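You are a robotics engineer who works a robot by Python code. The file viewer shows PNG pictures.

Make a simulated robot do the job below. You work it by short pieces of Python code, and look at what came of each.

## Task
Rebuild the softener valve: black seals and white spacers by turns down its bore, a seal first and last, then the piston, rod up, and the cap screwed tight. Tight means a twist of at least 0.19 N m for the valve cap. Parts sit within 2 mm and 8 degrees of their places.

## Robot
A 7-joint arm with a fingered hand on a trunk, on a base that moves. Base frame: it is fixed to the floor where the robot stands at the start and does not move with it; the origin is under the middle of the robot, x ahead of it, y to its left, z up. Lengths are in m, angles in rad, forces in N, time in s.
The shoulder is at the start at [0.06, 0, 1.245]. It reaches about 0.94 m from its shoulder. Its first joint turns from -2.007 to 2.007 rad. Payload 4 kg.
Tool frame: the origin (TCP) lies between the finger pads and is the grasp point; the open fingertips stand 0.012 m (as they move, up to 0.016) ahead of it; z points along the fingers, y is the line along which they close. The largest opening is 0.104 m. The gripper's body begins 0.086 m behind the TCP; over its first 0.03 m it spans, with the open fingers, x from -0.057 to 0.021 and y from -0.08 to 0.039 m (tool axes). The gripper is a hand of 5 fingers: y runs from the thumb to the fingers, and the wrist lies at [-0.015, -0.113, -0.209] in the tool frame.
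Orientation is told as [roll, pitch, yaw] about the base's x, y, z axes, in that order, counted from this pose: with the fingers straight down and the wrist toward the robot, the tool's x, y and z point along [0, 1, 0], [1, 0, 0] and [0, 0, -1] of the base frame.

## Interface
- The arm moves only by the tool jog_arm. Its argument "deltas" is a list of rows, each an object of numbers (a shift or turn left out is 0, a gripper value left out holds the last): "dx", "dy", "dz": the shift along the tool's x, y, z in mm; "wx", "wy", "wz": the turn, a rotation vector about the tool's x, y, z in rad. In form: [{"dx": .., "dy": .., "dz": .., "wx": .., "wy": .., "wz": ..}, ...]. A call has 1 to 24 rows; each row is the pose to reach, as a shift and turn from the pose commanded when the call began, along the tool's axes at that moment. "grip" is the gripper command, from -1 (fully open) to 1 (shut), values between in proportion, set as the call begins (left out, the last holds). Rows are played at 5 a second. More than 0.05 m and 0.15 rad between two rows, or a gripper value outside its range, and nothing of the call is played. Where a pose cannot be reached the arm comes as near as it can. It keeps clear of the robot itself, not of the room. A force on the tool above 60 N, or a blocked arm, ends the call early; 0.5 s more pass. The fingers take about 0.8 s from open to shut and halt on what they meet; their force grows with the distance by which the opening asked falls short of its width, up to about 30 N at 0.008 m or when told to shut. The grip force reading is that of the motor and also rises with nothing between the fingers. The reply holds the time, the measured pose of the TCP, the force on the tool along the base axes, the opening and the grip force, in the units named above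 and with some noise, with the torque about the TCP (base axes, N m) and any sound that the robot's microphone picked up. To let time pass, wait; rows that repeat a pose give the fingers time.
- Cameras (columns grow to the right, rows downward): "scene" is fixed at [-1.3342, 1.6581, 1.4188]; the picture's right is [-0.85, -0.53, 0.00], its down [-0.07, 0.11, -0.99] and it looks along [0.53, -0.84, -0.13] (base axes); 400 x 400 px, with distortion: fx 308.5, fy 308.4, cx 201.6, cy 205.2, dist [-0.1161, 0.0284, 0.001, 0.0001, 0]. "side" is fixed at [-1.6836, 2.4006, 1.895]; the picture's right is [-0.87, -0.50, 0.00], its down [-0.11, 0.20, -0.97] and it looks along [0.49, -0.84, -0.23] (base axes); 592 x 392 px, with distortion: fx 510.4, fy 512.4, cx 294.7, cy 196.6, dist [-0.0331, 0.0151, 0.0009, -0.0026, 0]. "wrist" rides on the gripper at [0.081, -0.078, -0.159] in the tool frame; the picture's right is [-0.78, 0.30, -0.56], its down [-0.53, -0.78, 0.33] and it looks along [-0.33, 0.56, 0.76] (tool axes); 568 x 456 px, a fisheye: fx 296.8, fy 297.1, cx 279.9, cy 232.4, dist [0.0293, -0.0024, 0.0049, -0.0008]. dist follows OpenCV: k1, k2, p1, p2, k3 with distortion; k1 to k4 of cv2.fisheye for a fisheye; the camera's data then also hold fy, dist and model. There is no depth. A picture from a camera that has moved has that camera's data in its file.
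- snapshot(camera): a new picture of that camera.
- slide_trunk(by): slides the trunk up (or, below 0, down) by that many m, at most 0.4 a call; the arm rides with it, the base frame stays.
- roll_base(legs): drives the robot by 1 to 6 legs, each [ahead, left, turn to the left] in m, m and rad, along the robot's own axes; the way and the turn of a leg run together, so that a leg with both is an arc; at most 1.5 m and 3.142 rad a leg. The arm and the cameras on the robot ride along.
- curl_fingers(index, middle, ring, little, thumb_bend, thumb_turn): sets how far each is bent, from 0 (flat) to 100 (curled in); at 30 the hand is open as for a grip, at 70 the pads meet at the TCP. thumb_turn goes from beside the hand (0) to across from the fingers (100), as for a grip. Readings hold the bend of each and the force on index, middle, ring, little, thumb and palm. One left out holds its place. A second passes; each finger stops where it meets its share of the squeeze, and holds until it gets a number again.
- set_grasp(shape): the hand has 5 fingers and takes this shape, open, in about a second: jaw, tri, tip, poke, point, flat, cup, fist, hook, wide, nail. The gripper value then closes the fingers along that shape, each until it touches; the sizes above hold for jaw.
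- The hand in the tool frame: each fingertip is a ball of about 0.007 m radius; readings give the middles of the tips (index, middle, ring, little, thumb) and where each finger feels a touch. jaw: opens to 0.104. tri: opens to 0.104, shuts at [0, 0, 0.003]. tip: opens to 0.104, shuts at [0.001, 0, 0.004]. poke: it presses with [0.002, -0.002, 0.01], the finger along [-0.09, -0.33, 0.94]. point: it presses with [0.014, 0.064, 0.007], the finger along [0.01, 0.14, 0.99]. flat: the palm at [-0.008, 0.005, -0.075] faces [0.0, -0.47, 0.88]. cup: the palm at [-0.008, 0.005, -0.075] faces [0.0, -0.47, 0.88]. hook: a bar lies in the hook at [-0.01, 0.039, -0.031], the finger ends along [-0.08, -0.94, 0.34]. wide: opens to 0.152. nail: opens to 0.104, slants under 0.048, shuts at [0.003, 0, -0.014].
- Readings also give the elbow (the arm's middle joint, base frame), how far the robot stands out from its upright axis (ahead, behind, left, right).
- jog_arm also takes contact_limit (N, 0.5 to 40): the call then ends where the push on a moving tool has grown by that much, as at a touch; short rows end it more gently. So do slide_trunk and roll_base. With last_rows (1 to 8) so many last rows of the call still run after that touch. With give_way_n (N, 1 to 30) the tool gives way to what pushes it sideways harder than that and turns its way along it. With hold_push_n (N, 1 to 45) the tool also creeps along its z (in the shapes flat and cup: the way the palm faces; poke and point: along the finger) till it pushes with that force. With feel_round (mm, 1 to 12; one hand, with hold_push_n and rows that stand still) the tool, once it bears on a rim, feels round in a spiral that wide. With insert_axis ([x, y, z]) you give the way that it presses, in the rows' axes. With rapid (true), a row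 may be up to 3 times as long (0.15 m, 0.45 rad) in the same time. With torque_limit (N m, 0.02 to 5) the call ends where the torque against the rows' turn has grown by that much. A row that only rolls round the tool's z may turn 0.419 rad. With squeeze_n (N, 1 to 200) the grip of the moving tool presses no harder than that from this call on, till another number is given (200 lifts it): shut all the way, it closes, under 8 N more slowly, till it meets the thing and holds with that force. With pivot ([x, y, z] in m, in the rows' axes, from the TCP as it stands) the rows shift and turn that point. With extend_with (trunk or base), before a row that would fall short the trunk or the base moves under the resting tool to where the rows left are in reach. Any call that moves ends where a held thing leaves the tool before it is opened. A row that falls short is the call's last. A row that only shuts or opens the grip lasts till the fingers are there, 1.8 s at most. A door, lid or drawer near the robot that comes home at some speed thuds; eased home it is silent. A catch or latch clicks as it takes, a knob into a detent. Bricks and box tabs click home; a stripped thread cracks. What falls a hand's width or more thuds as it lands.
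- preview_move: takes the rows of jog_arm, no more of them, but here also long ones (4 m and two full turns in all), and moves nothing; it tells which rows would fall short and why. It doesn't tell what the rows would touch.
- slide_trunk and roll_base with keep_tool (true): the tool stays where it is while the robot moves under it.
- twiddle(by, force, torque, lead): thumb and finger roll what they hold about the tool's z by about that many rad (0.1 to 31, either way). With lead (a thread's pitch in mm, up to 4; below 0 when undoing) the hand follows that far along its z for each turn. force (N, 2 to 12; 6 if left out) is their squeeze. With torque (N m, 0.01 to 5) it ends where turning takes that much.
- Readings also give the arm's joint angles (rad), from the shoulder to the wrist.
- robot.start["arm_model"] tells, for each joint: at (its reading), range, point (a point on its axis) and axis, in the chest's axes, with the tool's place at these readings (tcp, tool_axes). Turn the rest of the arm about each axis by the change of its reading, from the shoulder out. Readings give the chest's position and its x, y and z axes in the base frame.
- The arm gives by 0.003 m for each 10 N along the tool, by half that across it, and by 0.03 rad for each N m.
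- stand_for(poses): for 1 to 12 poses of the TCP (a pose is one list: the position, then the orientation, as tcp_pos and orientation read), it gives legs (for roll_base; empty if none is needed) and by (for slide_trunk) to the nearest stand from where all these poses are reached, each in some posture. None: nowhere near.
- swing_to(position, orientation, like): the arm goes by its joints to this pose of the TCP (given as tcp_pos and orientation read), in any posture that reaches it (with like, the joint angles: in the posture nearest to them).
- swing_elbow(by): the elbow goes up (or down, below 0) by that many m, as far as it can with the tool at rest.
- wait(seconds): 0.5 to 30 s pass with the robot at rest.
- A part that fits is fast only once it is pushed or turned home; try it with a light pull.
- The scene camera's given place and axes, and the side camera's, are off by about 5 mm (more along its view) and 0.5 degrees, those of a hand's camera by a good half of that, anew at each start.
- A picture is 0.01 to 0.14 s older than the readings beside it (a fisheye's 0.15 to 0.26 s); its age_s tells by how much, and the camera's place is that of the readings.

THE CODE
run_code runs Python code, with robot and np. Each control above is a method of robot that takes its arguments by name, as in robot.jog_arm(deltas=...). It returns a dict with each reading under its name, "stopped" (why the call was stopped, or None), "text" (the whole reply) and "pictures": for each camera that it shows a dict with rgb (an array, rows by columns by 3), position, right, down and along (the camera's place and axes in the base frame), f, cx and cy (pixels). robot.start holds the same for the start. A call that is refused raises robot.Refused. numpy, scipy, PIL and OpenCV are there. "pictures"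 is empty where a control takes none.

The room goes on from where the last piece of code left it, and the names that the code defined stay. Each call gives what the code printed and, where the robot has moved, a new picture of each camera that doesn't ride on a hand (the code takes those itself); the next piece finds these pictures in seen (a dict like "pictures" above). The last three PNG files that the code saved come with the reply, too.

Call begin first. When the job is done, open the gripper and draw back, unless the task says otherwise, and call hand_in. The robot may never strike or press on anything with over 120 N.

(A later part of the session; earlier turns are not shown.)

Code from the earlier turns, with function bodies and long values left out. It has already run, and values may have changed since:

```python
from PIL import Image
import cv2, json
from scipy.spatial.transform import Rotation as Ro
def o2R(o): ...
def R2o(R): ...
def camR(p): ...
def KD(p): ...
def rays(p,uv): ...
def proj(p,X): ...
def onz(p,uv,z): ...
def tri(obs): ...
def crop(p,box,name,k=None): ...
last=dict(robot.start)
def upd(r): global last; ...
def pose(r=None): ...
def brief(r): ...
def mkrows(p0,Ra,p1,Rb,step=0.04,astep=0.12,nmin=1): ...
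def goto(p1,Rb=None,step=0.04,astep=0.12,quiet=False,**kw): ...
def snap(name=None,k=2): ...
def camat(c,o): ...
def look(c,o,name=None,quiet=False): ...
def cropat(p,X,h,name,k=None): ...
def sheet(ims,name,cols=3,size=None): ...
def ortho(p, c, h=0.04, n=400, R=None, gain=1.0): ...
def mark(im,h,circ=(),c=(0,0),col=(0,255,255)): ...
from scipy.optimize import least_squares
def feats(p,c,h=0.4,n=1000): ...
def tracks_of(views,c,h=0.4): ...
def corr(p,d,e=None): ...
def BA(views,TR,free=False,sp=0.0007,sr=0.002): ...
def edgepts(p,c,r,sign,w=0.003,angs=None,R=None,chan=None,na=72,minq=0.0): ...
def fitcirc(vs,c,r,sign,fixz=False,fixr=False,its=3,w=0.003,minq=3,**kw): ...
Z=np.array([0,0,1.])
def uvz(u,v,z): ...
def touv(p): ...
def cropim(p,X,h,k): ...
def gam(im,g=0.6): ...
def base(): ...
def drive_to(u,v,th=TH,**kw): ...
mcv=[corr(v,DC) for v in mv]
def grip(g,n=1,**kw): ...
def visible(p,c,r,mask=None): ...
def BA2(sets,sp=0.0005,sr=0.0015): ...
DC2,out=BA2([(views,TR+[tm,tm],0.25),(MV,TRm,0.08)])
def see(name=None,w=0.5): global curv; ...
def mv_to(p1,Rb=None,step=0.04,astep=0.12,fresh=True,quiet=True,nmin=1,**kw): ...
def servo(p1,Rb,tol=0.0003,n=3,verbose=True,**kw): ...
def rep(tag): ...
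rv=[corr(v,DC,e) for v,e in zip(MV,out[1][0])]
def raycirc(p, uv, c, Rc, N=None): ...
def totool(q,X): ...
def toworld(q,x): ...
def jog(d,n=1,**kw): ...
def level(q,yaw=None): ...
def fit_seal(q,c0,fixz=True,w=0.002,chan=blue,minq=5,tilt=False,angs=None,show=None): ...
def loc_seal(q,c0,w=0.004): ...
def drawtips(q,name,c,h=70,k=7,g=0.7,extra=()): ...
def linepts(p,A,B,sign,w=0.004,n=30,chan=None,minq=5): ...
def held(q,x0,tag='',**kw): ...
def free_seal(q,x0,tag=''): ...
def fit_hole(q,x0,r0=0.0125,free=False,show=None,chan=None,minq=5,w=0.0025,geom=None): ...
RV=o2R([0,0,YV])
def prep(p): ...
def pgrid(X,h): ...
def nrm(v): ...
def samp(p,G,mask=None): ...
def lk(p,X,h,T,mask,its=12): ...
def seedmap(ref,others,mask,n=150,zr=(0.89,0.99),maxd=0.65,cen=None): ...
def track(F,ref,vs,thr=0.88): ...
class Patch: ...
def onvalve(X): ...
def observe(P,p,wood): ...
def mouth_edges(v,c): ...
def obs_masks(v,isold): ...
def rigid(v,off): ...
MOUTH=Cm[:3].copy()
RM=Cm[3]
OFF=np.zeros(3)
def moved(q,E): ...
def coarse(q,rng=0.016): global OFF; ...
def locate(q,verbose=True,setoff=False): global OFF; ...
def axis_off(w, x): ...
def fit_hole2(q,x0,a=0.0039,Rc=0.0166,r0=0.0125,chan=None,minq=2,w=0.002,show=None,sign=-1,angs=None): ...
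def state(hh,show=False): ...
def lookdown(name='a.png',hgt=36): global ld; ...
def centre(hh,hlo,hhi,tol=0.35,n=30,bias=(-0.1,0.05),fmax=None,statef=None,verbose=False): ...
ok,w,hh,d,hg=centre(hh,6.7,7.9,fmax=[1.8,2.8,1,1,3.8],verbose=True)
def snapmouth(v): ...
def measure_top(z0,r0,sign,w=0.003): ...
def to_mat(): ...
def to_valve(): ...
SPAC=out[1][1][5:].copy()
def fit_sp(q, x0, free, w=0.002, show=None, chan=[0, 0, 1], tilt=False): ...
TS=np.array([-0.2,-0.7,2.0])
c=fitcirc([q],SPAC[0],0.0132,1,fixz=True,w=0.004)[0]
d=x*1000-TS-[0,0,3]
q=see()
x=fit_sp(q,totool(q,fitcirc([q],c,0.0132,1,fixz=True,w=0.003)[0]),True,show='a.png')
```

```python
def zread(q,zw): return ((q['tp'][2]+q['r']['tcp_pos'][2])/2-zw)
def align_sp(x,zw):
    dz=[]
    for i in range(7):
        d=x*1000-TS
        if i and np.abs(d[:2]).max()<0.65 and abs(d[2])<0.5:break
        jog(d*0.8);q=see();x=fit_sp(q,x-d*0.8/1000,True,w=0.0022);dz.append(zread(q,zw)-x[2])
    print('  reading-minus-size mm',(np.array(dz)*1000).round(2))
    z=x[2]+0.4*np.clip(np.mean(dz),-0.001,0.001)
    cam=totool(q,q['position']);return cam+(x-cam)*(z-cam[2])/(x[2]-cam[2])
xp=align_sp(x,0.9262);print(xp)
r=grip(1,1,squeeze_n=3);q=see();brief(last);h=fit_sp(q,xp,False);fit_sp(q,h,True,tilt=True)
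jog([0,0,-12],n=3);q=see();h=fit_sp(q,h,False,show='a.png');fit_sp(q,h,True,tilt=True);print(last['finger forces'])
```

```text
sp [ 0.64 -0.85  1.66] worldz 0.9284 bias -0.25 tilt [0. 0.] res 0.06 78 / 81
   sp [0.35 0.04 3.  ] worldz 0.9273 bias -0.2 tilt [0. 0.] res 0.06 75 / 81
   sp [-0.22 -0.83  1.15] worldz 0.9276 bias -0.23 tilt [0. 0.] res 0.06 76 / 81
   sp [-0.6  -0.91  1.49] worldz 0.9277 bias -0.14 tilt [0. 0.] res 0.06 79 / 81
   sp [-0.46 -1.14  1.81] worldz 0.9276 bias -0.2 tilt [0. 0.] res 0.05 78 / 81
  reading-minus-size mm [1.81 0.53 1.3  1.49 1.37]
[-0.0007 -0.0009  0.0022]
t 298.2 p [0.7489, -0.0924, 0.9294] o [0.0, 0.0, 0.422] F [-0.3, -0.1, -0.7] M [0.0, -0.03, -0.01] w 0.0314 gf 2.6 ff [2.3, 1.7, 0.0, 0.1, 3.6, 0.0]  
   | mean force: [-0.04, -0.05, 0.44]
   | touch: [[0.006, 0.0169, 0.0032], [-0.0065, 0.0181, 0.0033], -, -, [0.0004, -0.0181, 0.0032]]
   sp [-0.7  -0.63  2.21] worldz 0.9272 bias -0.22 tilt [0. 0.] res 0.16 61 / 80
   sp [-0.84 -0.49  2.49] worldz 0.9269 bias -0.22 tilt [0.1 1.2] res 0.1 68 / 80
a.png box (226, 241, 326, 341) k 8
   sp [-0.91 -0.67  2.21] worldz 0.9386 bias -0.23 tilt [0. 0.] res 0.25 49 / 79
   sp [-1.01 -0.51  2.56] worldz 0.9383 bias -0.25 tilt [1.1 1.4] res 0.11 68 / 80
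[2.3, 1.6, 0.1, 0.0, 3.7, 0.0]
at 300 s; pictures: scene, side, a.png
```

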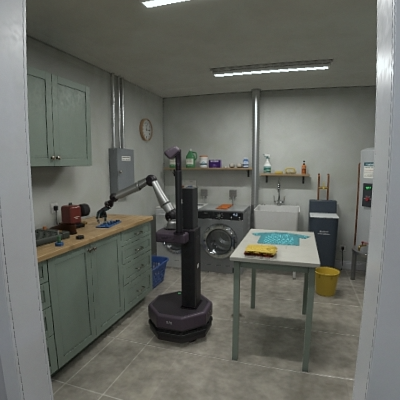

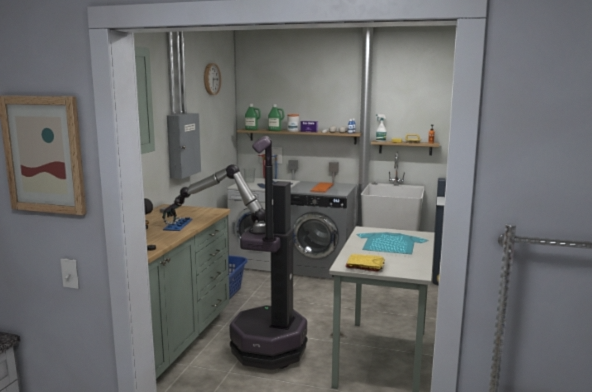

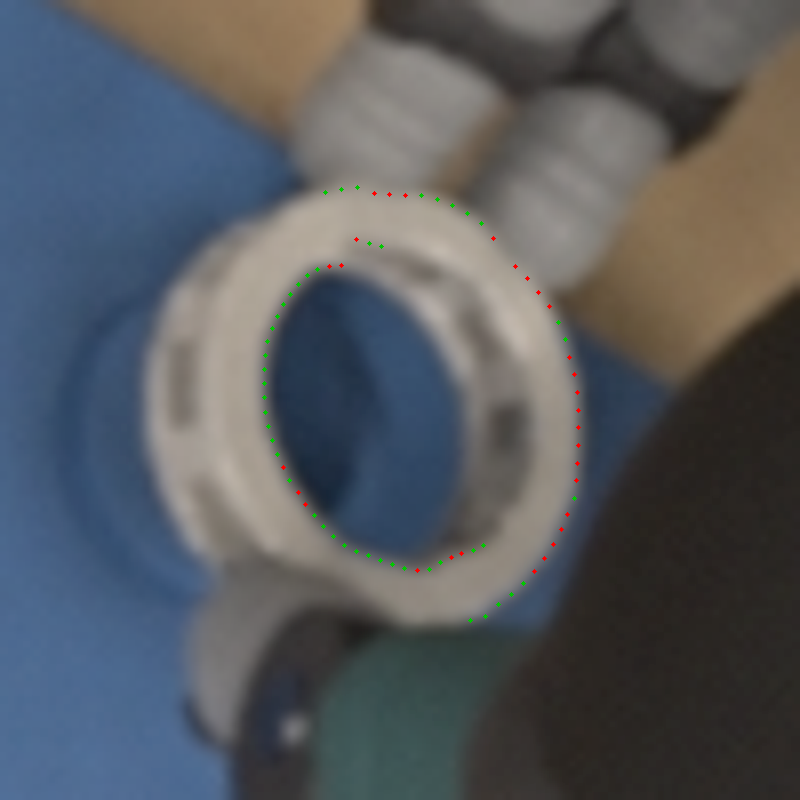

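```python
h=np.array([-0.95,-0.6,2.35])/1000
jog([0,0,-40],n=2)
to_valve()
mv_to(MOUTH+[0,0,0.07],RV);q=see();coarse(q,0.008);w=locate(q,setoff=True)
fit_sp(w,h,True,tilt=True)
def lookdown(name='a.png',hgt=36,offs=((-81,78),(-52,78),(-81,49),(-81,107),(-110,78))):
    global ld
    q=see(w=0)
    if q['tp'][2]<MOUTH[2]+0.03: mv_to([q['tp'][0],q['tp'][1],MOUTH[2]+0.036],RV)
    ld=[]
    for o in offs:
        mv_to(MOUTH-OFF+RV@np.array([o[0],o[1],-hgt])/1000,RV);a=see(w=0.6);a=moved(a,np.r_[OFF,0,0,0])
        c=fitcirc([a],MOUTH,RM,1,fixz=True,fixr=True,w=0.003)[0];ld.append(snapmouth(moved(a,np.r_[MOUTH-c,0,0,0])))
    sheet([gam(ortho(v,MOUTH,h=0.026,n=500),0.55) for v in ld],name,cols=3)
lookdown()
def measure_seal(z0):
    def ins(v,e): return np.linalg.norm(onz(v,e[:,:2],MOUTH[2])[:,:2]-MOUTH[:2],axis=1)<RM-0.002
    x=np.array([MOUTH[0],MOUTH[1],z0,0.0166,0,0])
    for it in range(3):
        N=Ro.from_rotvec([x[4],x[5],0]).as_matrix()
        E=[edgepts(v,x[:3],0.0126,-1,0.003 if it==0 else 0.002,R=N,minq=2) for v in ld];E=[e[ins(v,e)] for v,e in zip(ld,E)]
        f=lambda x:np.concatenate([(raycirc(v,e[:,:2],x[:3],x[3],Ro.from_rotvec([x[4],x[5],0]).as_matrix())-0.0039)/0.0002 for v,e in zip(ld,E)])
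        s=least_squares(f,x,loss='soft_l1',x_scale=[.001]*4+[.05,.05]);x=s.x
    print('seal: off',((x[:2]-MOUTH[:2])*1000).round(2),'centre under rim',round((MOUTH[2]-x[2])*1000,1),'Rc',round(x[3]*1000,2),'tilt deg',np.degrees(x[4:]).round(1),'res',round(np.median(np.abs(s.fun))*.2,2))
measure_seal(0.917)
```

```text
t 307.8 p [0.4013, 0.7548, 1.0972] o [0.001, 0.0, 0.383] F [0.0, 0.0, 0.0] M [0.0, 0.0, 0.04] w 0.0302 gf 3.0 ff [1.7, 2.1, 0.0, 0.1, 3.6, 0.0]  
   | touch: [[0.0057, 0.0184, 0.0038], [-0.0057, 0.019, 0.0041], -, -, [0.0004, -0.0184, 0.003]]
   base [0.0248 0.5961 0.    ] 0.228
coarse (np.float64(0.9346022800537623), np.float64(0.0), np.float64(0.0))
   loc n 60 res 0.62 E [ 0.2 -0.3  0.1  0.1  2.  -0.3] mouth(tool) [ 1.83 -0.91 71.61] tilt [-2.8  3.7]
   sp [ 0.39 -2.46  0.3 ] worldz 1.0553 bias -0.21 tilt [2.3 0.6] res 0.07 28 / 36
seal: off [-0.13 -0.01] centre under rim 67.0 Rc 16.57 tilt deg [-1.9  2. ] res 0.15
at 318 s; pictures: scene, side, a.png
```

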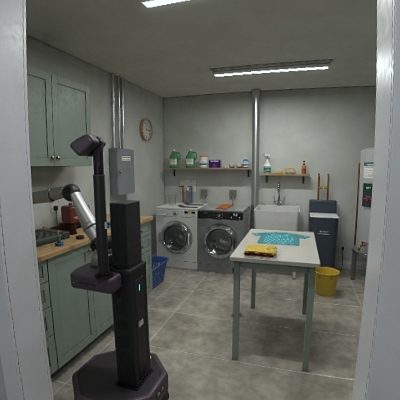

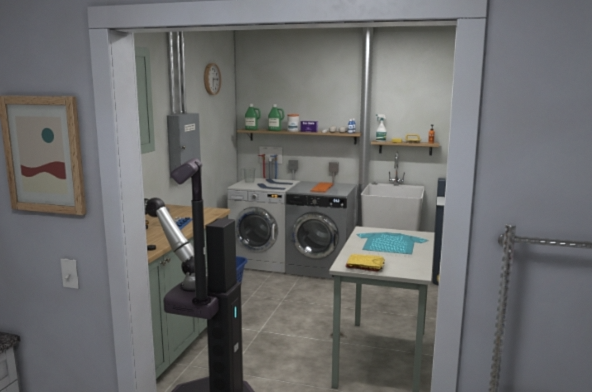

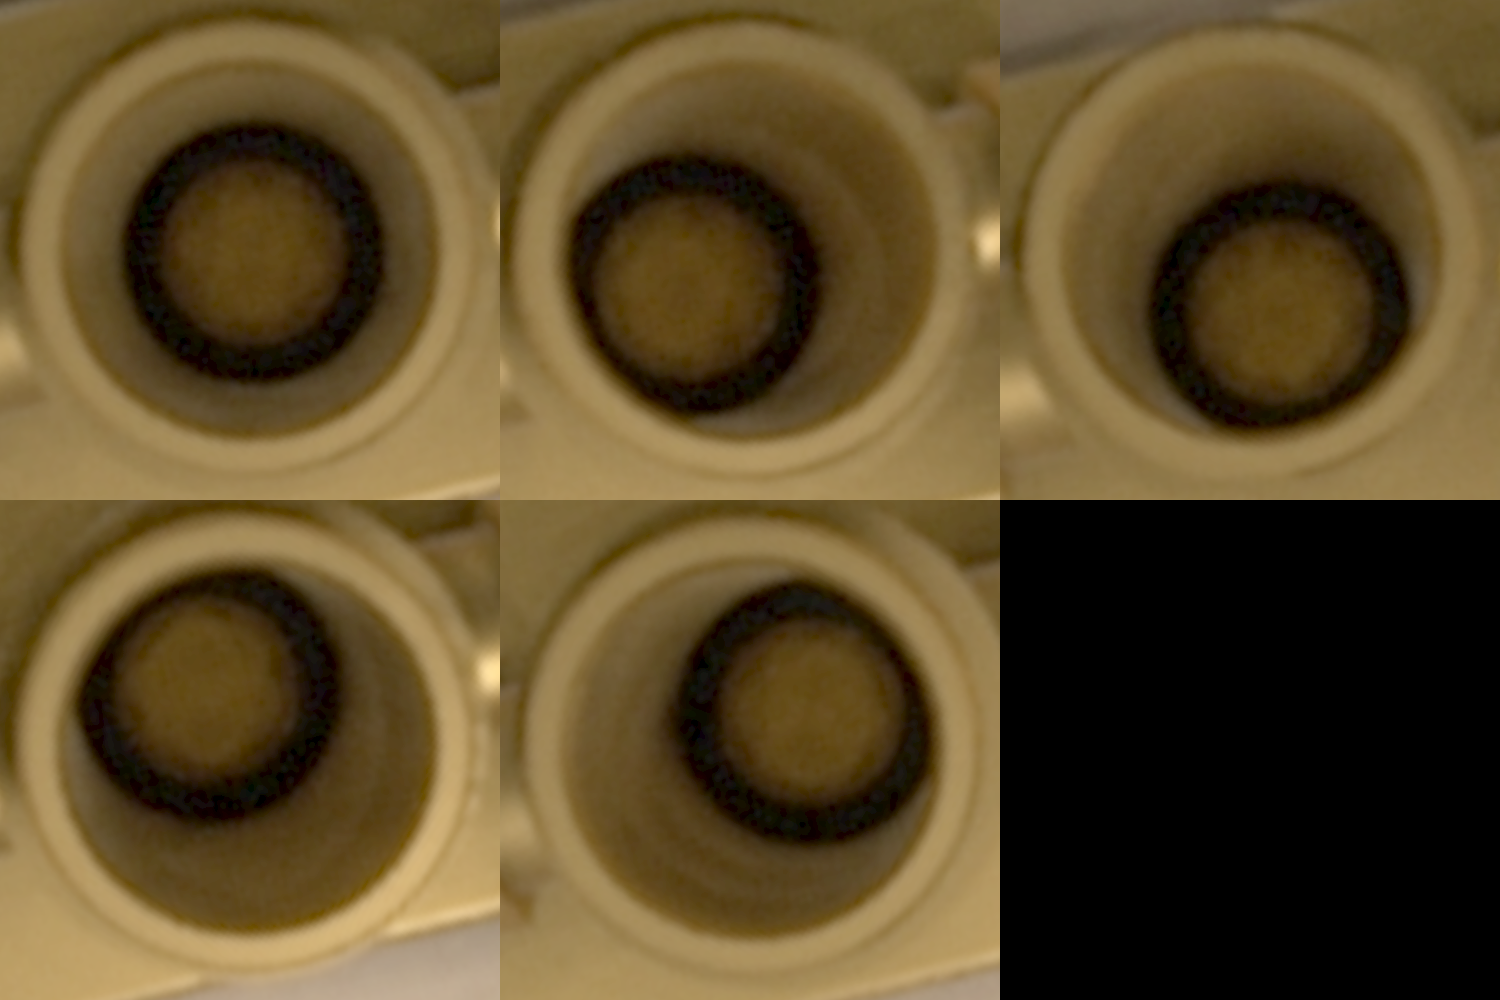

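```python
import inspect
def fit_sp(q,x0,free,w=0.002,show=None,chan=[0,0,1],tilt=False,minq=3):
    c=toworld(q,x0);z0=c[2];p=np.r_[c,0,0,0]
    for it in range(3):
        N=Ro.from_rotvec([p[4],p[5],0]).as_matrix()
        d=q['position']-p[:3];an=np.arctan2(d[1],d[0]);ww=w if it==0 else 0.0014
        ei=edgepts(q,p[:3],0.01323,1,ww,chan=chan,minq=minq,R=N);eo=edgepts(q,p[:3],0.01877,-1,ww,chan=chan,minq=minq,R=N)
        ei=ei[np.cos(ei[:,3]-an)>-0.1];eo=eo[np.cos(eo[:,3]-an)<0.1]
        def f(p):
            cc=np.r_[p[:2],p[2] if free else z0];n=Ro.from_rotvec([p[4],p[5],0]).as_matrix()[:,2] if tilt else Z;o=[]
            for e,r in((ei,0.01323-p[3]),(eo,0.01877+p[3])):
                d=rays(q,e[:,:2]);X=q['position']+d*(((cc-q['position'])@n)/(d@n))[:,None];o.append((np.linalg.norm(X-cc,axis=1)-r)/0.00015)
            return np.concatenate(o+[[(p[3]+0.0002)/0.0001]])
        s=least_squares(f,p,loss='cauchy',x_scale=[.001]*4+[.05,.05]);p=s.x
        if not free:p[2]=z0
    if show:
        box,k=cropat(q,p[:3],50,show,8);im=gam(np.array(Image.open(show)),0.7).copy()
        for (u,v),rr in zip(np.r_[ei,eo][:,:2],s.fun): cv2.circle(im,(int((u-box[0]+.5)*k),int((v-box[1]+.5)*k)),2,(0,200,0) if abs(rr)<2 else (255,0,0),-1)
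        Image.fromarray(im).save(show)
    x=totool(q,p[:3]);global sp_n;sp_n=q['tR'].T@Ro.from_rotvec([p[4],p[5],0]).as_matrix()[:,2]
    print('   sp',(x*1000).round(2),'worldz',round(p[2],4),'bias',round(p[3]*1000,2),'tilt',np.degrees(p[4:]).round(1),'res',round(np.median(np.abs(s.fun))*.15,2),int((np.abs(s.fun)<2).sum()),'/',len(s.fun))
    return x
for v in ld[:3]: fit_sp(v,h,True,tilt=True);fit_sp(v,h,False,tilt=True)
fit_sp(ld[0],h,True,tilt=True,show='a.png')
mv_to(MOUTH+[0,0,0.036],RV);q=see();w=locate(q);fit_sp(w,h,True,tilt=True,show='b.png');fit_sp(w,h,False,tilt=True);brief(last)
```

```text
sp [ 0.68 -2.84 -0.63] worldz 1.0182 bias -0.2 tilt [1.2 1.9] res 0.16 35 / 53
   sp [-1.04 -1.04  2.35] worldz 1.0152 bias -0.24 tilt [-3.3  0.7] res 0.21 31 / 53
   sp [ 0.25 -2.47  0.33] worldz 1.0191 bias -0.19 tilt [0.2 1.3] res 0.15 38 / 55
   sp [-0.73 -1.56  2.35] worldz 1.017 bias -0.25 tilt [ 1.1 -0.5] res 0.18 32 / 53
   sp [ 0.   -2.19  1.42] worldz 1.0174 bias -0.35 tilt [4.6 1. ] res 0.12 30 / 44
   sp [-0.5  -1.78  2.35] worldz 1.0165 bias -0.33 tilt [4.1 0.3] res 0.15 29 / 42
a.png box (225, 241, 325, 341) k 8
   sp [ 0.68 -2.84 -0.63] worldz 1.0182 bias -0.2 tilt [1.2 1.9] res 0.16 35 / 53
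   loc n 64 res 0.48 E [ 0.2 -0.4  0.2 -0.   0.7 -0.7] mouth(tool) [-1.49  0.32 32.81] tilt [2.5 0.9]
b.png box (225, 241, 325, 341) k 8
   sp [-1.12 -0.78  2.89] worldz 1.0139 bias -0.13 tilt [-1.4  1.7] res 0.11 51 / 68
   sp [-0.83 -1.03  2.35] worldz 1.0144 bias -0.12 tilt [-1.3  2.1] res 0.11 50 / 69
t 319.8 p [0.417, 0.9227, 1.0187] o [0.001, -0.001, 0.548] F [-0.2, 0.8, -0.8] M [0.02, 0.02, -0.01] w 0.0301 gf 3.4 ff [1.6, 2.1, 0.1, 0.0, 3.4, 0.0]  
   | mean force: [-0.08, -0.02, 0.0]
   | touch: [[0.0056, 0.0165, 0.0041], [-0.0061, 0.0178, 0.0042], -, -, [0.0001, -0.0181, 0.0026]]
at 320 s; pictures: scene, side, a.png, b.png
```

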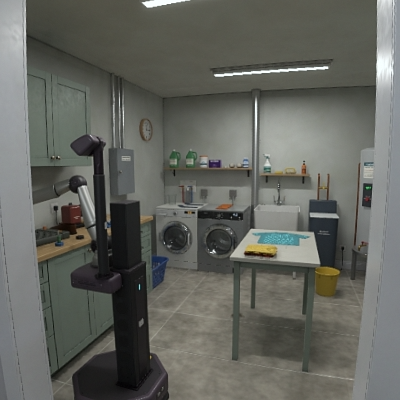

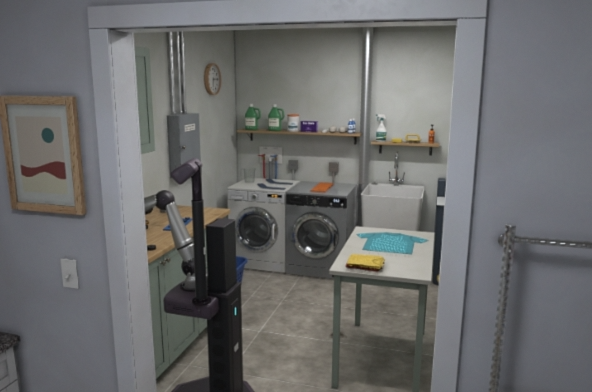

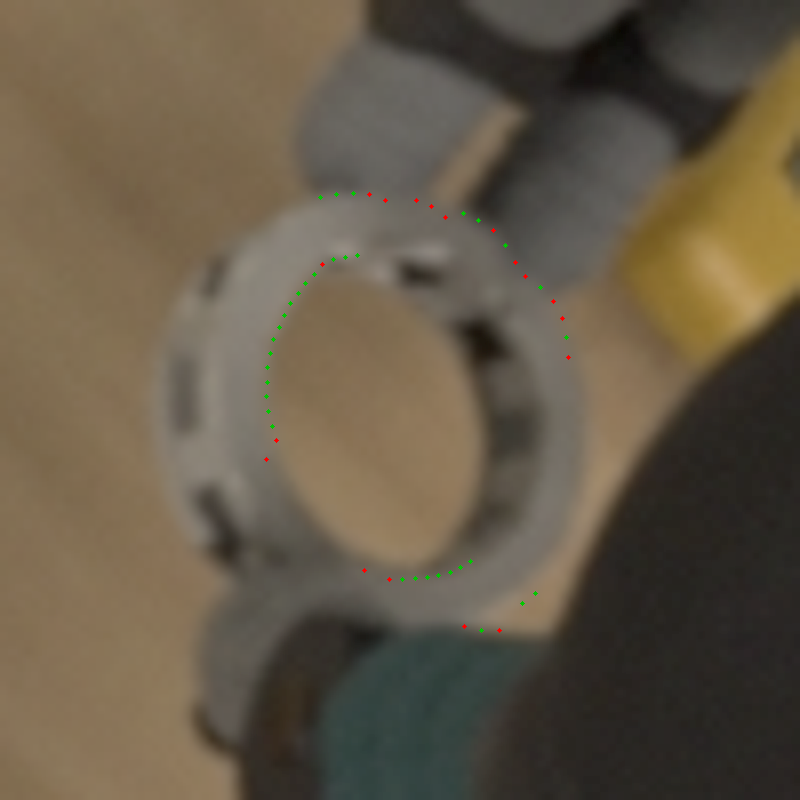

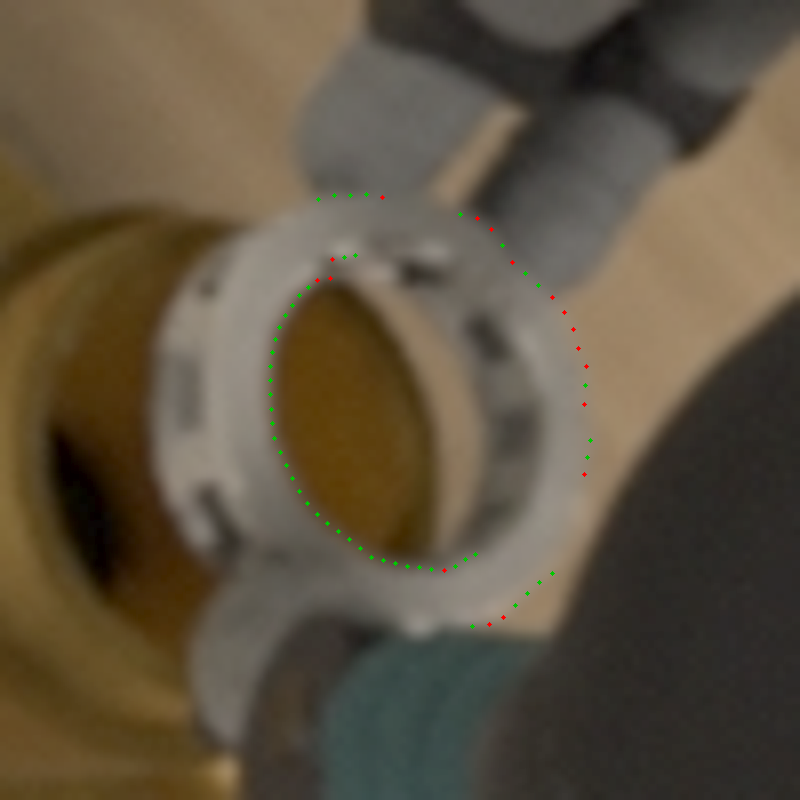

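```python
HS=0.011
def fit_sp2(q,x0,show=None,chan=[-1,0,1],w=0.002,minq=2):
    c=toworld(q,x0);p=np.r_[c[:2],HS,0];z0=c[2]
    for it in range(2):
        ct=np.r_[p[:2],z0];cb=ct-[0,0,p[2]];d=q['position']-ct;an=np.arctan2(d[1],d[0])
        et=edgepts(q,ct,0.01323,1,w,chan=chan,minq=minq,angs=an+np.linspace(-1.1,1.1,29));eb=edgepts(q,cb,0.01323,1,w,chan=chan,minq=minq,angs=an+np.pi+np.linspace(-1.1,1.1,29))
        def f(p): return np.r_[(np.linalg.norm(onz(q,et[:,:2],z0)[:,:2]-p[:2],axis=1)-0.01323+p[3])/0.0002,(np.linalg.norm(onz(q,eb[:,:2],z0-p[2])[:,:2]-p[:2],axis=1)-0.01323+p[3])/0.0002,p[3]/0.0001]
        s=least_squares(f,p,loss='cauchy',x_scale=.001);p=s.x
    if show:
        box,k=cropat(q,ct,50,show,8);im=gam(np.array(Image.open(show)),0.7).copy()
        for (u,v),rr in zip(np.r_[et,eb][:,:2],s.fun): cv2.circle(im,(int((u-box[0]+.5)*k),int((v-box[1]+.5)*k)),2,(0,200,0) if abs(rr)<1.5 else (255,0,0),-1)
        Image.fromarray(im).save(show)
    x=totool(q,np.r_[p[:2],z0]);x[2]=x0[2]
    # centre of the see-through lens, taken at mid height
    mid=onz(q,proj(q,np.r_[p[:2],z0-p[2]/2]),z0-HS/2)[0];xm=totool(q,mid);xm[2]=x0[2]
    print('   sp2 top',(x*1000).round(2),'mid',(xm[:2]*1000).round(2),'H',round(p[2]*1000,2),'bias',round(p[3]*1000,2),'res',round(np.median(np.abs(s.fun))*.2,2),int((np.abs(s.fun)<1.5).sum()),'/',len(s.fun))
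    return x,xm
for v in ld[:4]: fit_sp2(v,h)
fit_sp2(w,h,show='a.png')
for v in (mcv[0],): pass
```

```text
sp2 top [-0.69 -1.14  2.35] mid [-1.23 -0.65] H 8.86 bias 0.01 res 0.07 59 / 59
   sp2 top [-0.7  -1.11  2.35] mid [-1.22 -0.65] H 8.99 bias -0.02 res 0.04 59 / 59
   sp2 top [-0.59 -1.18  2.35] mid [-1.19 -0.58] H 8.45 bias -0.0 res 0.09 57 / 59
   sp2 top [-0.73 -1.09  2.35] mid [-1.28 -0.57] H 8.77 bias -0.05 res 0.06 59 / 59
a.png box (226, 241, 326, 341) k 8
   sp2 top [-1.2  -0.73  2.35] mid [-1.54 -0.43] H 9.71 bias 0.02 res 0.1 49 / 59
at 320 s; pictures: a.png
```

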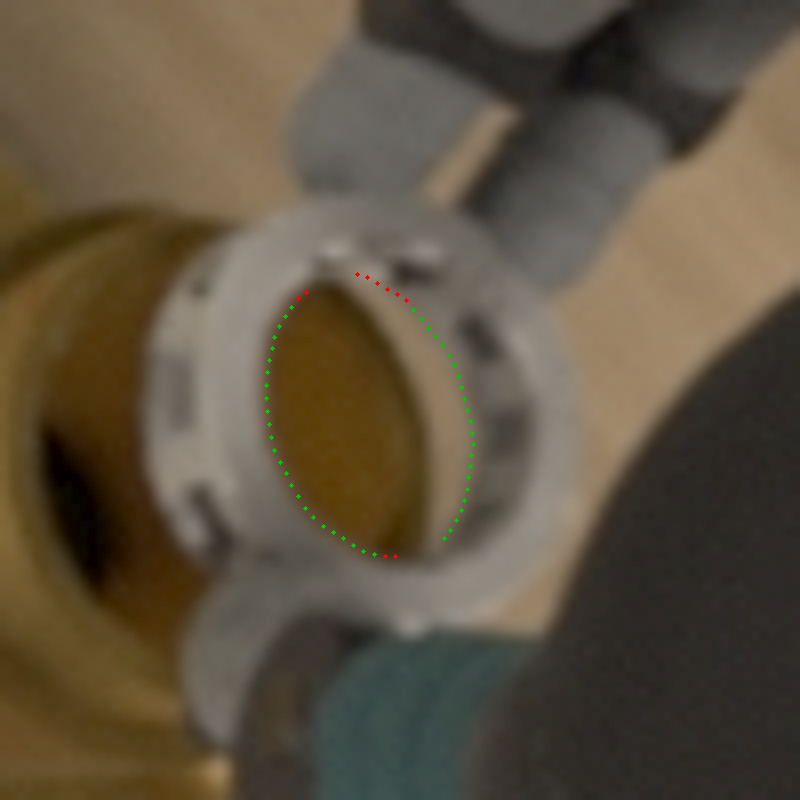

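```python
for k in range(3):
    c0=SPAC[k];zo=[];zi=[]
    for v in rv:
        if not visible(v,c0,0.026):continue
        d=v['position']-c0;an=np.arctan2(d[1],d[0]);sl=np.hypot(d[0],d[1])/d[2]
        if sl<0.45:continue
        for lst,r,sg,a0 in((zo,0.01877,-1,an),(zi,0.01323,1,an+np.pi)):
            e=edgepts(v,c0-[0,0,0.010],r,sg,0.002,angs=a0+np.linspace(-.7,.7,15),chan=[1,0,0],minq=8)
            if len(e)>6:
                s=least_squares(lambda z:(np.linalg.norm(onz(v,e[:,:2],z[0])[:,:2]-c0[:2],axis=1)-r)/0.0002,[c0[2]-0.01],loss='cauchy',x_scale=0.001);lst.append((round(sl,2),round((c0[2]-s.x[0])*1000,1)))
    print(np.array(sorted(zo)).T,np.array(sorted(zi)).T,sep='\n')
```

```text
[[0.47 0.47 0.48 0.48 0.51 0.54 0.6  0.68 0.71 0.82 1.05 1.06 1.07 1.16]
 [9.1  9.1  9.2  9.3  9.3  9.6  9.2  9.4  9.1  9.   9.3  9.2  9.2  9.3 ]]
[[0.47 0.47 0.48 0.48 0.51 0.54 0.6  0.68 0.71 0.82 1.05 1.06 1.07 1.16]
 [8.7  9.   8.9  8.9  8.1  8.4  8.9  8.8  9.   8.3  8.9  8.9  8.8  9.  ]]
[[0.49 0.51 0.55 0.56 0.56 0.65 0.7  0.71 0.72 0.91 1.   1.05]
 [9.4  8.7  9.2  9.4  9.4  9.2  9.3  9.3  9.4  9.2  9.3  9.4 ]]
[[0.49 0.51 0.55 0.56 0.56 0.65 0.7  0.71 0.72 0.91 1.   1.05]
 [8.7  7.6  8.8  8.7  8.9  8.   8.5  8.9  8.6  8.4  8.5  8.7 ]]
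[[ 0.54  0.59  0.61  0.64  0.73  0.73  0.74  0.77  0.82  1.03  1.14]
 [ 9.1   9.2  10.    9.2   9.5   9.6   9.5   9.4   9.6   9.6   9.6 ]]
[[0.54 0.59 0.61 0.64 0.73 0.73 0.74 0.77 0.82 1.03 1.14]
 [9.1  9.   9.   8.9  8.6  8.9  8.9  9.1  8.9  9.1  9.1 ]]
at 320 s; pictures: none, as the robot has not moved
```

```python
HS=0.009
def state_sp(hh,show=None):
    q=see();w=locate(q);x,xm=fit_sp2(w,hh,show=show);d,hg=axis_off(w,xm)
    print('  => off',d[:2].round(2),'top height',round(hg,2),last['finger forces']);return w,xm,d,hg
h=np.array([-0.75,-1.05,2.35])/1000
d,hg=axis_off(w,h);jog(np.r_[d+[0,0,hg-17],level(w)],n=2)
w,h,d,hg=state_sp(h)
jog(d*0.9+[0,0,hg-13],n=2,contact_limit=2);w,h,d,hg=state_sp(h)
f0=last['finger forces'];fmax=[a+0.45 for a in f0]
ok,w,h,d,hg=centre(h,10.3,11.5,fmax=fmax,statef=state_sp,verbose=True,bias=(0,0))
w,h,d,hg=state_sp(h,'a.png');fit_sp(w,h,False,tilt=True)
```

```text
loc n 63 res 0.58 E [ 0.1 -0.6 -0.2  1.   1.2  1.2] mouth(tool) [ 0.24 -1.34 20.36] tilt [2.7 1.3]
   sp2 top [-1.08 -0.83  2.35] mid [-0.62 -1.27] H 10.92 bias 0.22 res 0.11 41 / 53
  => off [ 0.9 -0.1] top height 18.01 [1.6, 2.0, 0.1, 0.0, 3.3, 0.1]
   loc n 62 res 0.47 E [ 0.7 -1.  -0.2  0.8  0.9 -0.4] mouth(tool) [-2.76 -2.04 14.88] tilt [2.8 0.9]
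   sp2 top [-1.29 -0.81  2.35] mid [-0.89 -1.2 ] H 10.71 bias 0.08 res 0.1 50 / 59
  => off [-1.84 -0.84] top height 12.54 [1.6, 2.0, 0.0, 0.1, 3.4, 0.0]
0 off [-1.76 -0.81] h 12.56 x [-0.96 -1.23  2.35] [1.6, 2.1, 0.1, 0.1, 3.5, 0.1]
1 off [-0.02  0.41] h 11.74 x [-0.93 -1.14  2.35] [1.6, 2.1, 0.0, 0.0, 3.4, 0.0]
2 off [ 0.84 -0.21] h 11.91 x [-0.92 -1.19  2.35] [1.6, 2.1, 0.1, 0.1, 3.4, 0.0]
3 off [0.7  0.05] h 10.9 x [-0.94 -1.17  2.35] [1.6, 2.2, 0.0, 0.0, 3.4, 0.1]
4 off [ 0.   -0.27] h 10.95 x [-0.94 -1.18  2.35] [1.6, 2.2, 0.1, 0.0, 3.5, 0.0]
   loc n 64 res 0.52 E [-0.4  1.  -1.3  2.6  2.4  0.9] mouth(tool) [-0.86 -1.41 13.31] tilt [3.4 0.3]
a.png box (226, 241, 326, 341) k 8
   sp2 top [-1.31 -0.78  2.35] mid [-0.93 -1.15] H 10.59 bias 0.06 res 0.1 54 / 59
  => off [ 0.11 -0.27] top height 10.96 [1.6, 2.2, 0.0, 0.0, 3.5, 0.1]
   sp [-0.89 -0.98  2.35] worldz 0.9949 bias -0.14 tilt [-1.3  1.8] res 0.09 59 / 70
at 328 s; pictures: scene, side, a.png
```

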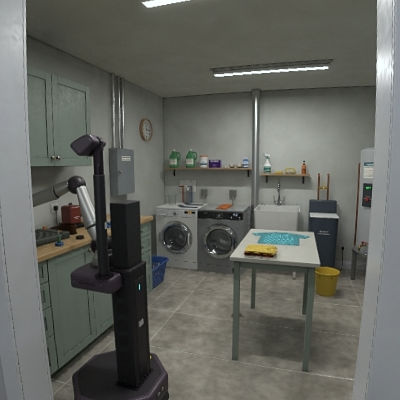

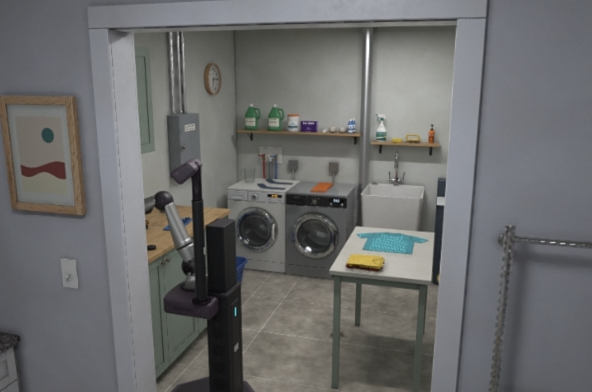

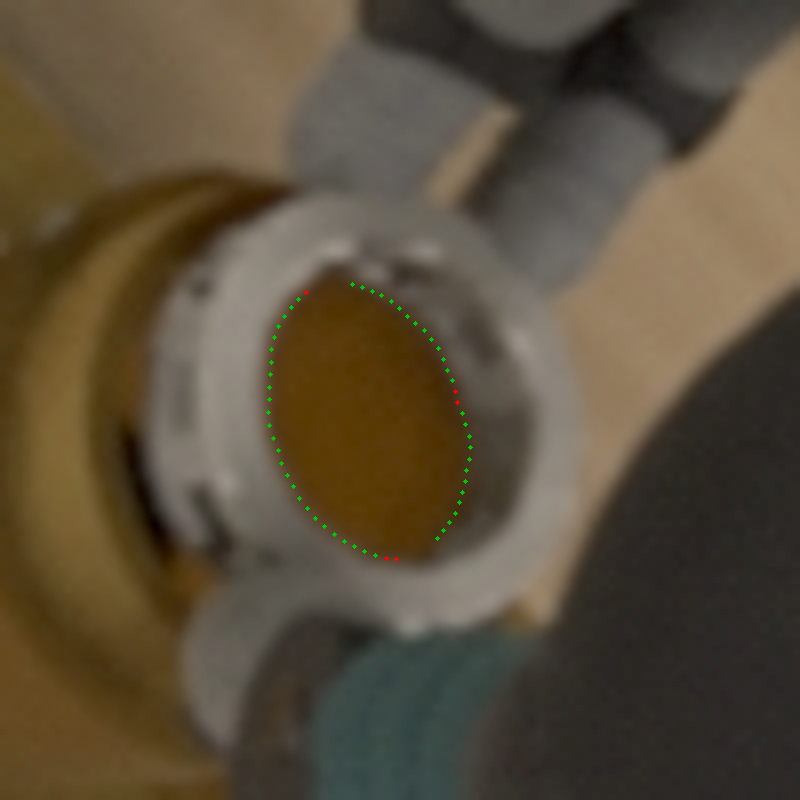

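```python
r=grip(0.15,1);brief(r);q=see();drawtips(locate(q),'b.png',MOUTH,h=60,k=8,g=0.6)
lookdown()
def measure_sp(z0):
    def ins(v,e): return np.linalg.norm(onz(v,e[:,:2],MOUTH[2])[:,:2]-MOUTH[:2],axis=1)<RM-0.0015
    x=np.array([MOUTH[0],MOUTH[1],z0,0.0132,0,0])
    for it in range(3):
        N=Ro.from_rotvec([x[4],x[5],0]).as_matrix()
        E=[edgepts(v,x[:3],0.0132,1,0.003 if it==0 else 0.0015,R=N,minq=1.5,chan=[0.3,0.3,0.4]) for v in ld];E=[e[ins(v,e)] for v,e in zip(ld,E)]
        def f(x):
            n=Ro.from_rotvec([x[4],x[5],0]).as_matrix()[:,2];o=[]
            for v,e in zip(ld,E):
                d=rays(v,e[:,:2]);X=v['position']+d*(((x[:3]-v['position'])@n)/(d@n))[:,None];o.append((np.linalg.norm(X-x[:3],axis=1)-x[3])/0.0002)
            return np.concatenate(o)
        s=least_squares(f,x,loss='soft_l1',x_scale=[.001]*4+[.05,.05]);x=s.x
    print('spacer: off',((x[:2]-MOUTH[:2])*1000).round(2),'top under rim',round((MOUTH[2]-x[2])*1000,1),'r',round(x[3]*1000,2),'tilt deg',np.degrees(x[4:]).round(1),'res',round(np.median(np.abs(s.fun))*.2,2))
measure_sp(0.917+0.012)
```

```text
t 329.6 p [0.4168, 0.9239, 0.9988] o [0.001, -0.001, 0.548] F [0.6, -0.7, 0.5] M [0.06, -0.02, -0.02] w 0.0434 gf 0.1 ff [0.0, 0.1, 0.1, 0.0, 0.0, 0.0]  
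   | mean force: [-0.13, -0.17, 0.11]
   | joints allow a turn about the tool's z of: [2.094, -2.094]
   loc n 62 res 0.55 E [-0.5  1.3 -1.2  2.   2.3  0.6] mouth(tool) [-1.02 -1.43 13.41] tilt [2.8 0.6]
b.png box (207, 234, 327, 354) k 8
spacer: off [-0.16  0.28] top under rim 61.4 r 13.39 tilt deg [-5.9 -5. ] res 0.13
at 339 s; pictures: scene, side, b.png, a.png
```

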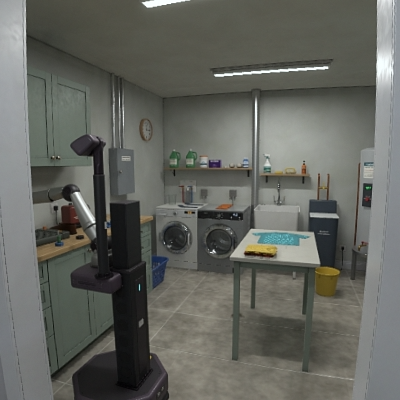

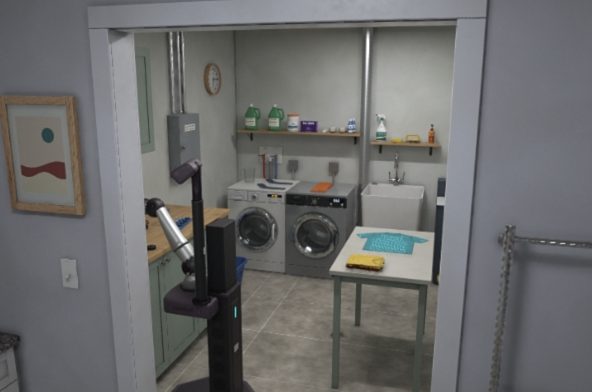

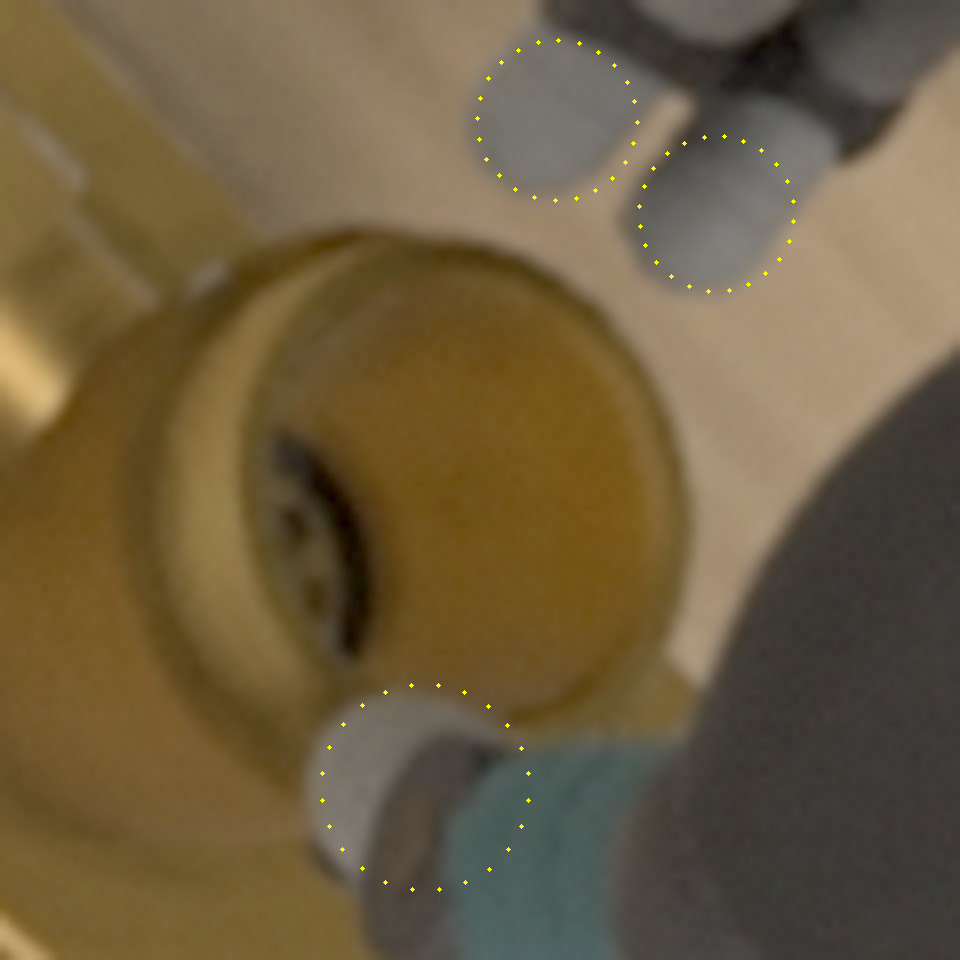

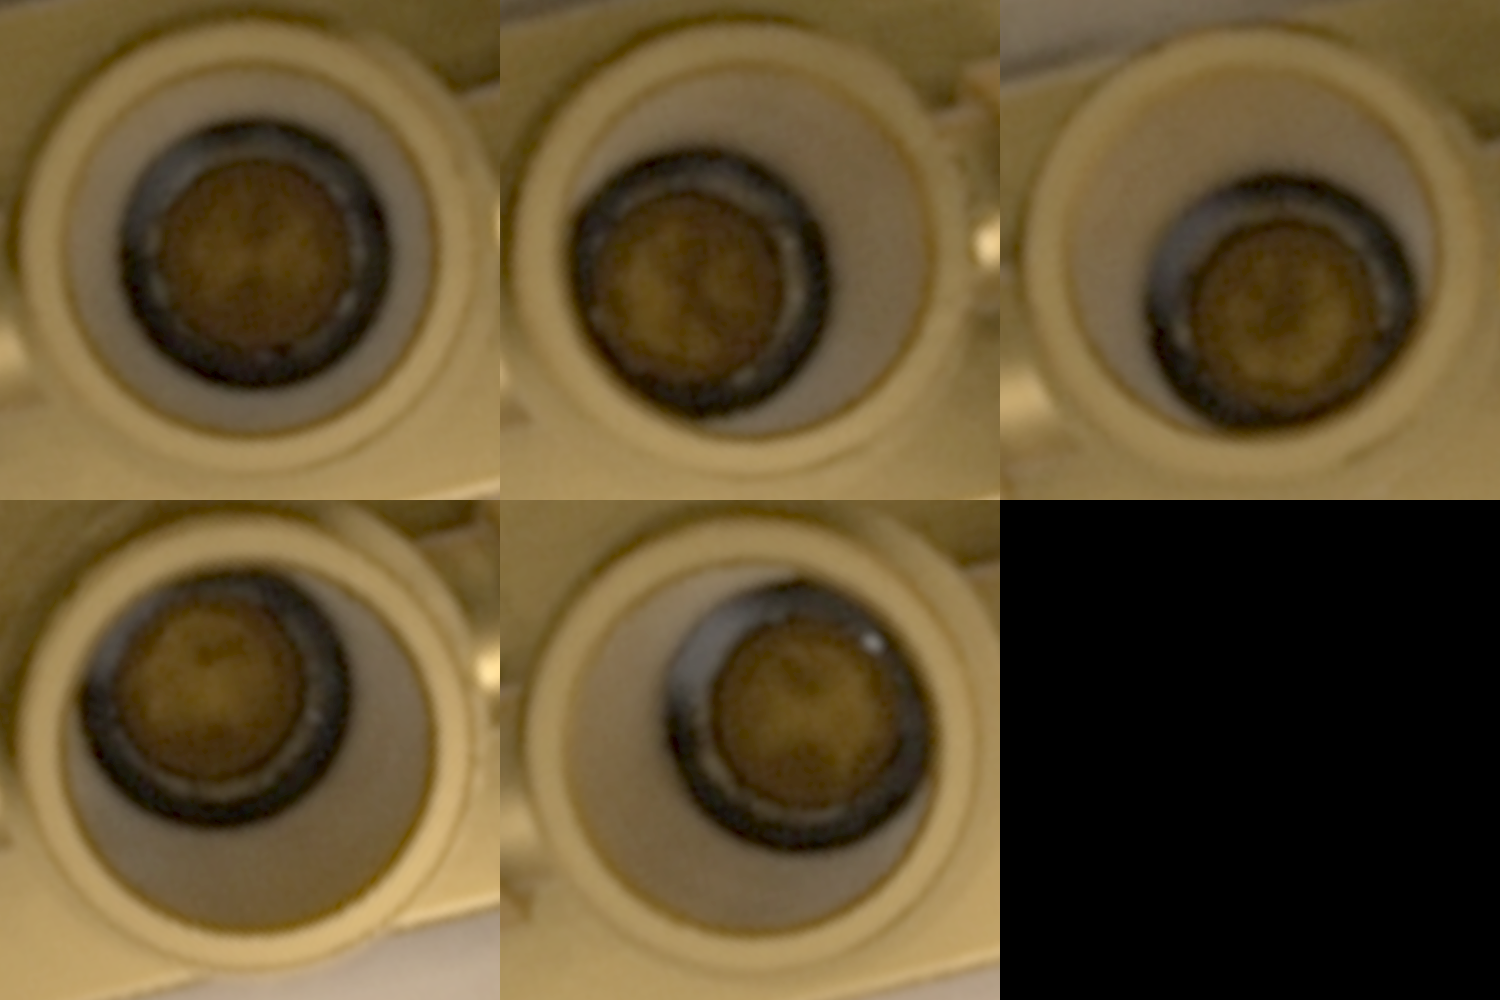

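```python
HIST={'sp1':ld}
def measure_edge(z0,r0=0.0188,sign=1,chan=[0.5,0.5,0],vs=None,minq=2,draw=None):
    vs=vs or ld
    def ins(v,e): return np.linalg.norm(onz(v,e[:,:2],MOUTH[2])[:,:2]-MOUTH[:2],axis=1)<RM-0.002
    x=np.array([MOUTH[0],MOUTH[1],z0,r0,0,0])
    for it in range(3):
        N=Ro.from_rotvec([x[4],x[5],0]).as_matrix()
        E=[edgepts(v,x[:3],x[3],sign,0.0025 if it==0 else 0.0015,R=N,minq=minq,chan=chan) for v in vs];E=[e[ins(v,e)] for v,e in zip(vs,E)]
        def f(x):
            n=Ro.from_rotvec([x[4],x[5],0]).as_matrix()[:,2];o=[]
            for v,e in zip(vs,E):
                if len(e)==0:continue
                d=rays(v,e[:,:2]);X=v['position']+d*(((x[:3]-v['position'])@n)/(d@n))[:,None];o.append((np.linalg.norm(X-x[:3],axis=1)-x[3])/0.0002)
            return np.concatenate(o)
        s=least_squares(f,x,loss='soft_l1',x_scale=[.001]*4+[.05,.05]);x=s.x
    print('edge: off',((x[:2]-MOUTH[:2])*1000).round(2),'under rim',round((MOUTH[2]-x[2])*1000,1),'r',round(x[3]*1000,2),'tilt deg',np.degrees(x[4:]).round(1),'res',round(np.median(np.abs(s.fun))*.2,2),len(s.fun))
    return x
measure_edge(0.929)
sheet([np.clip(ortho(v,[MOUTH[0],MOUTH[1],0.929],h=0.024,n=500).astype(float)*4,0,255).astype(np.uint8) for v in ld],'a.png')
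```

```text
edge: off [0.08 0.01] under rim 54.4 r 18.58 tilt deg [1.8 3.6] res 0.1 252
at 339 s; pictures: a.png
```

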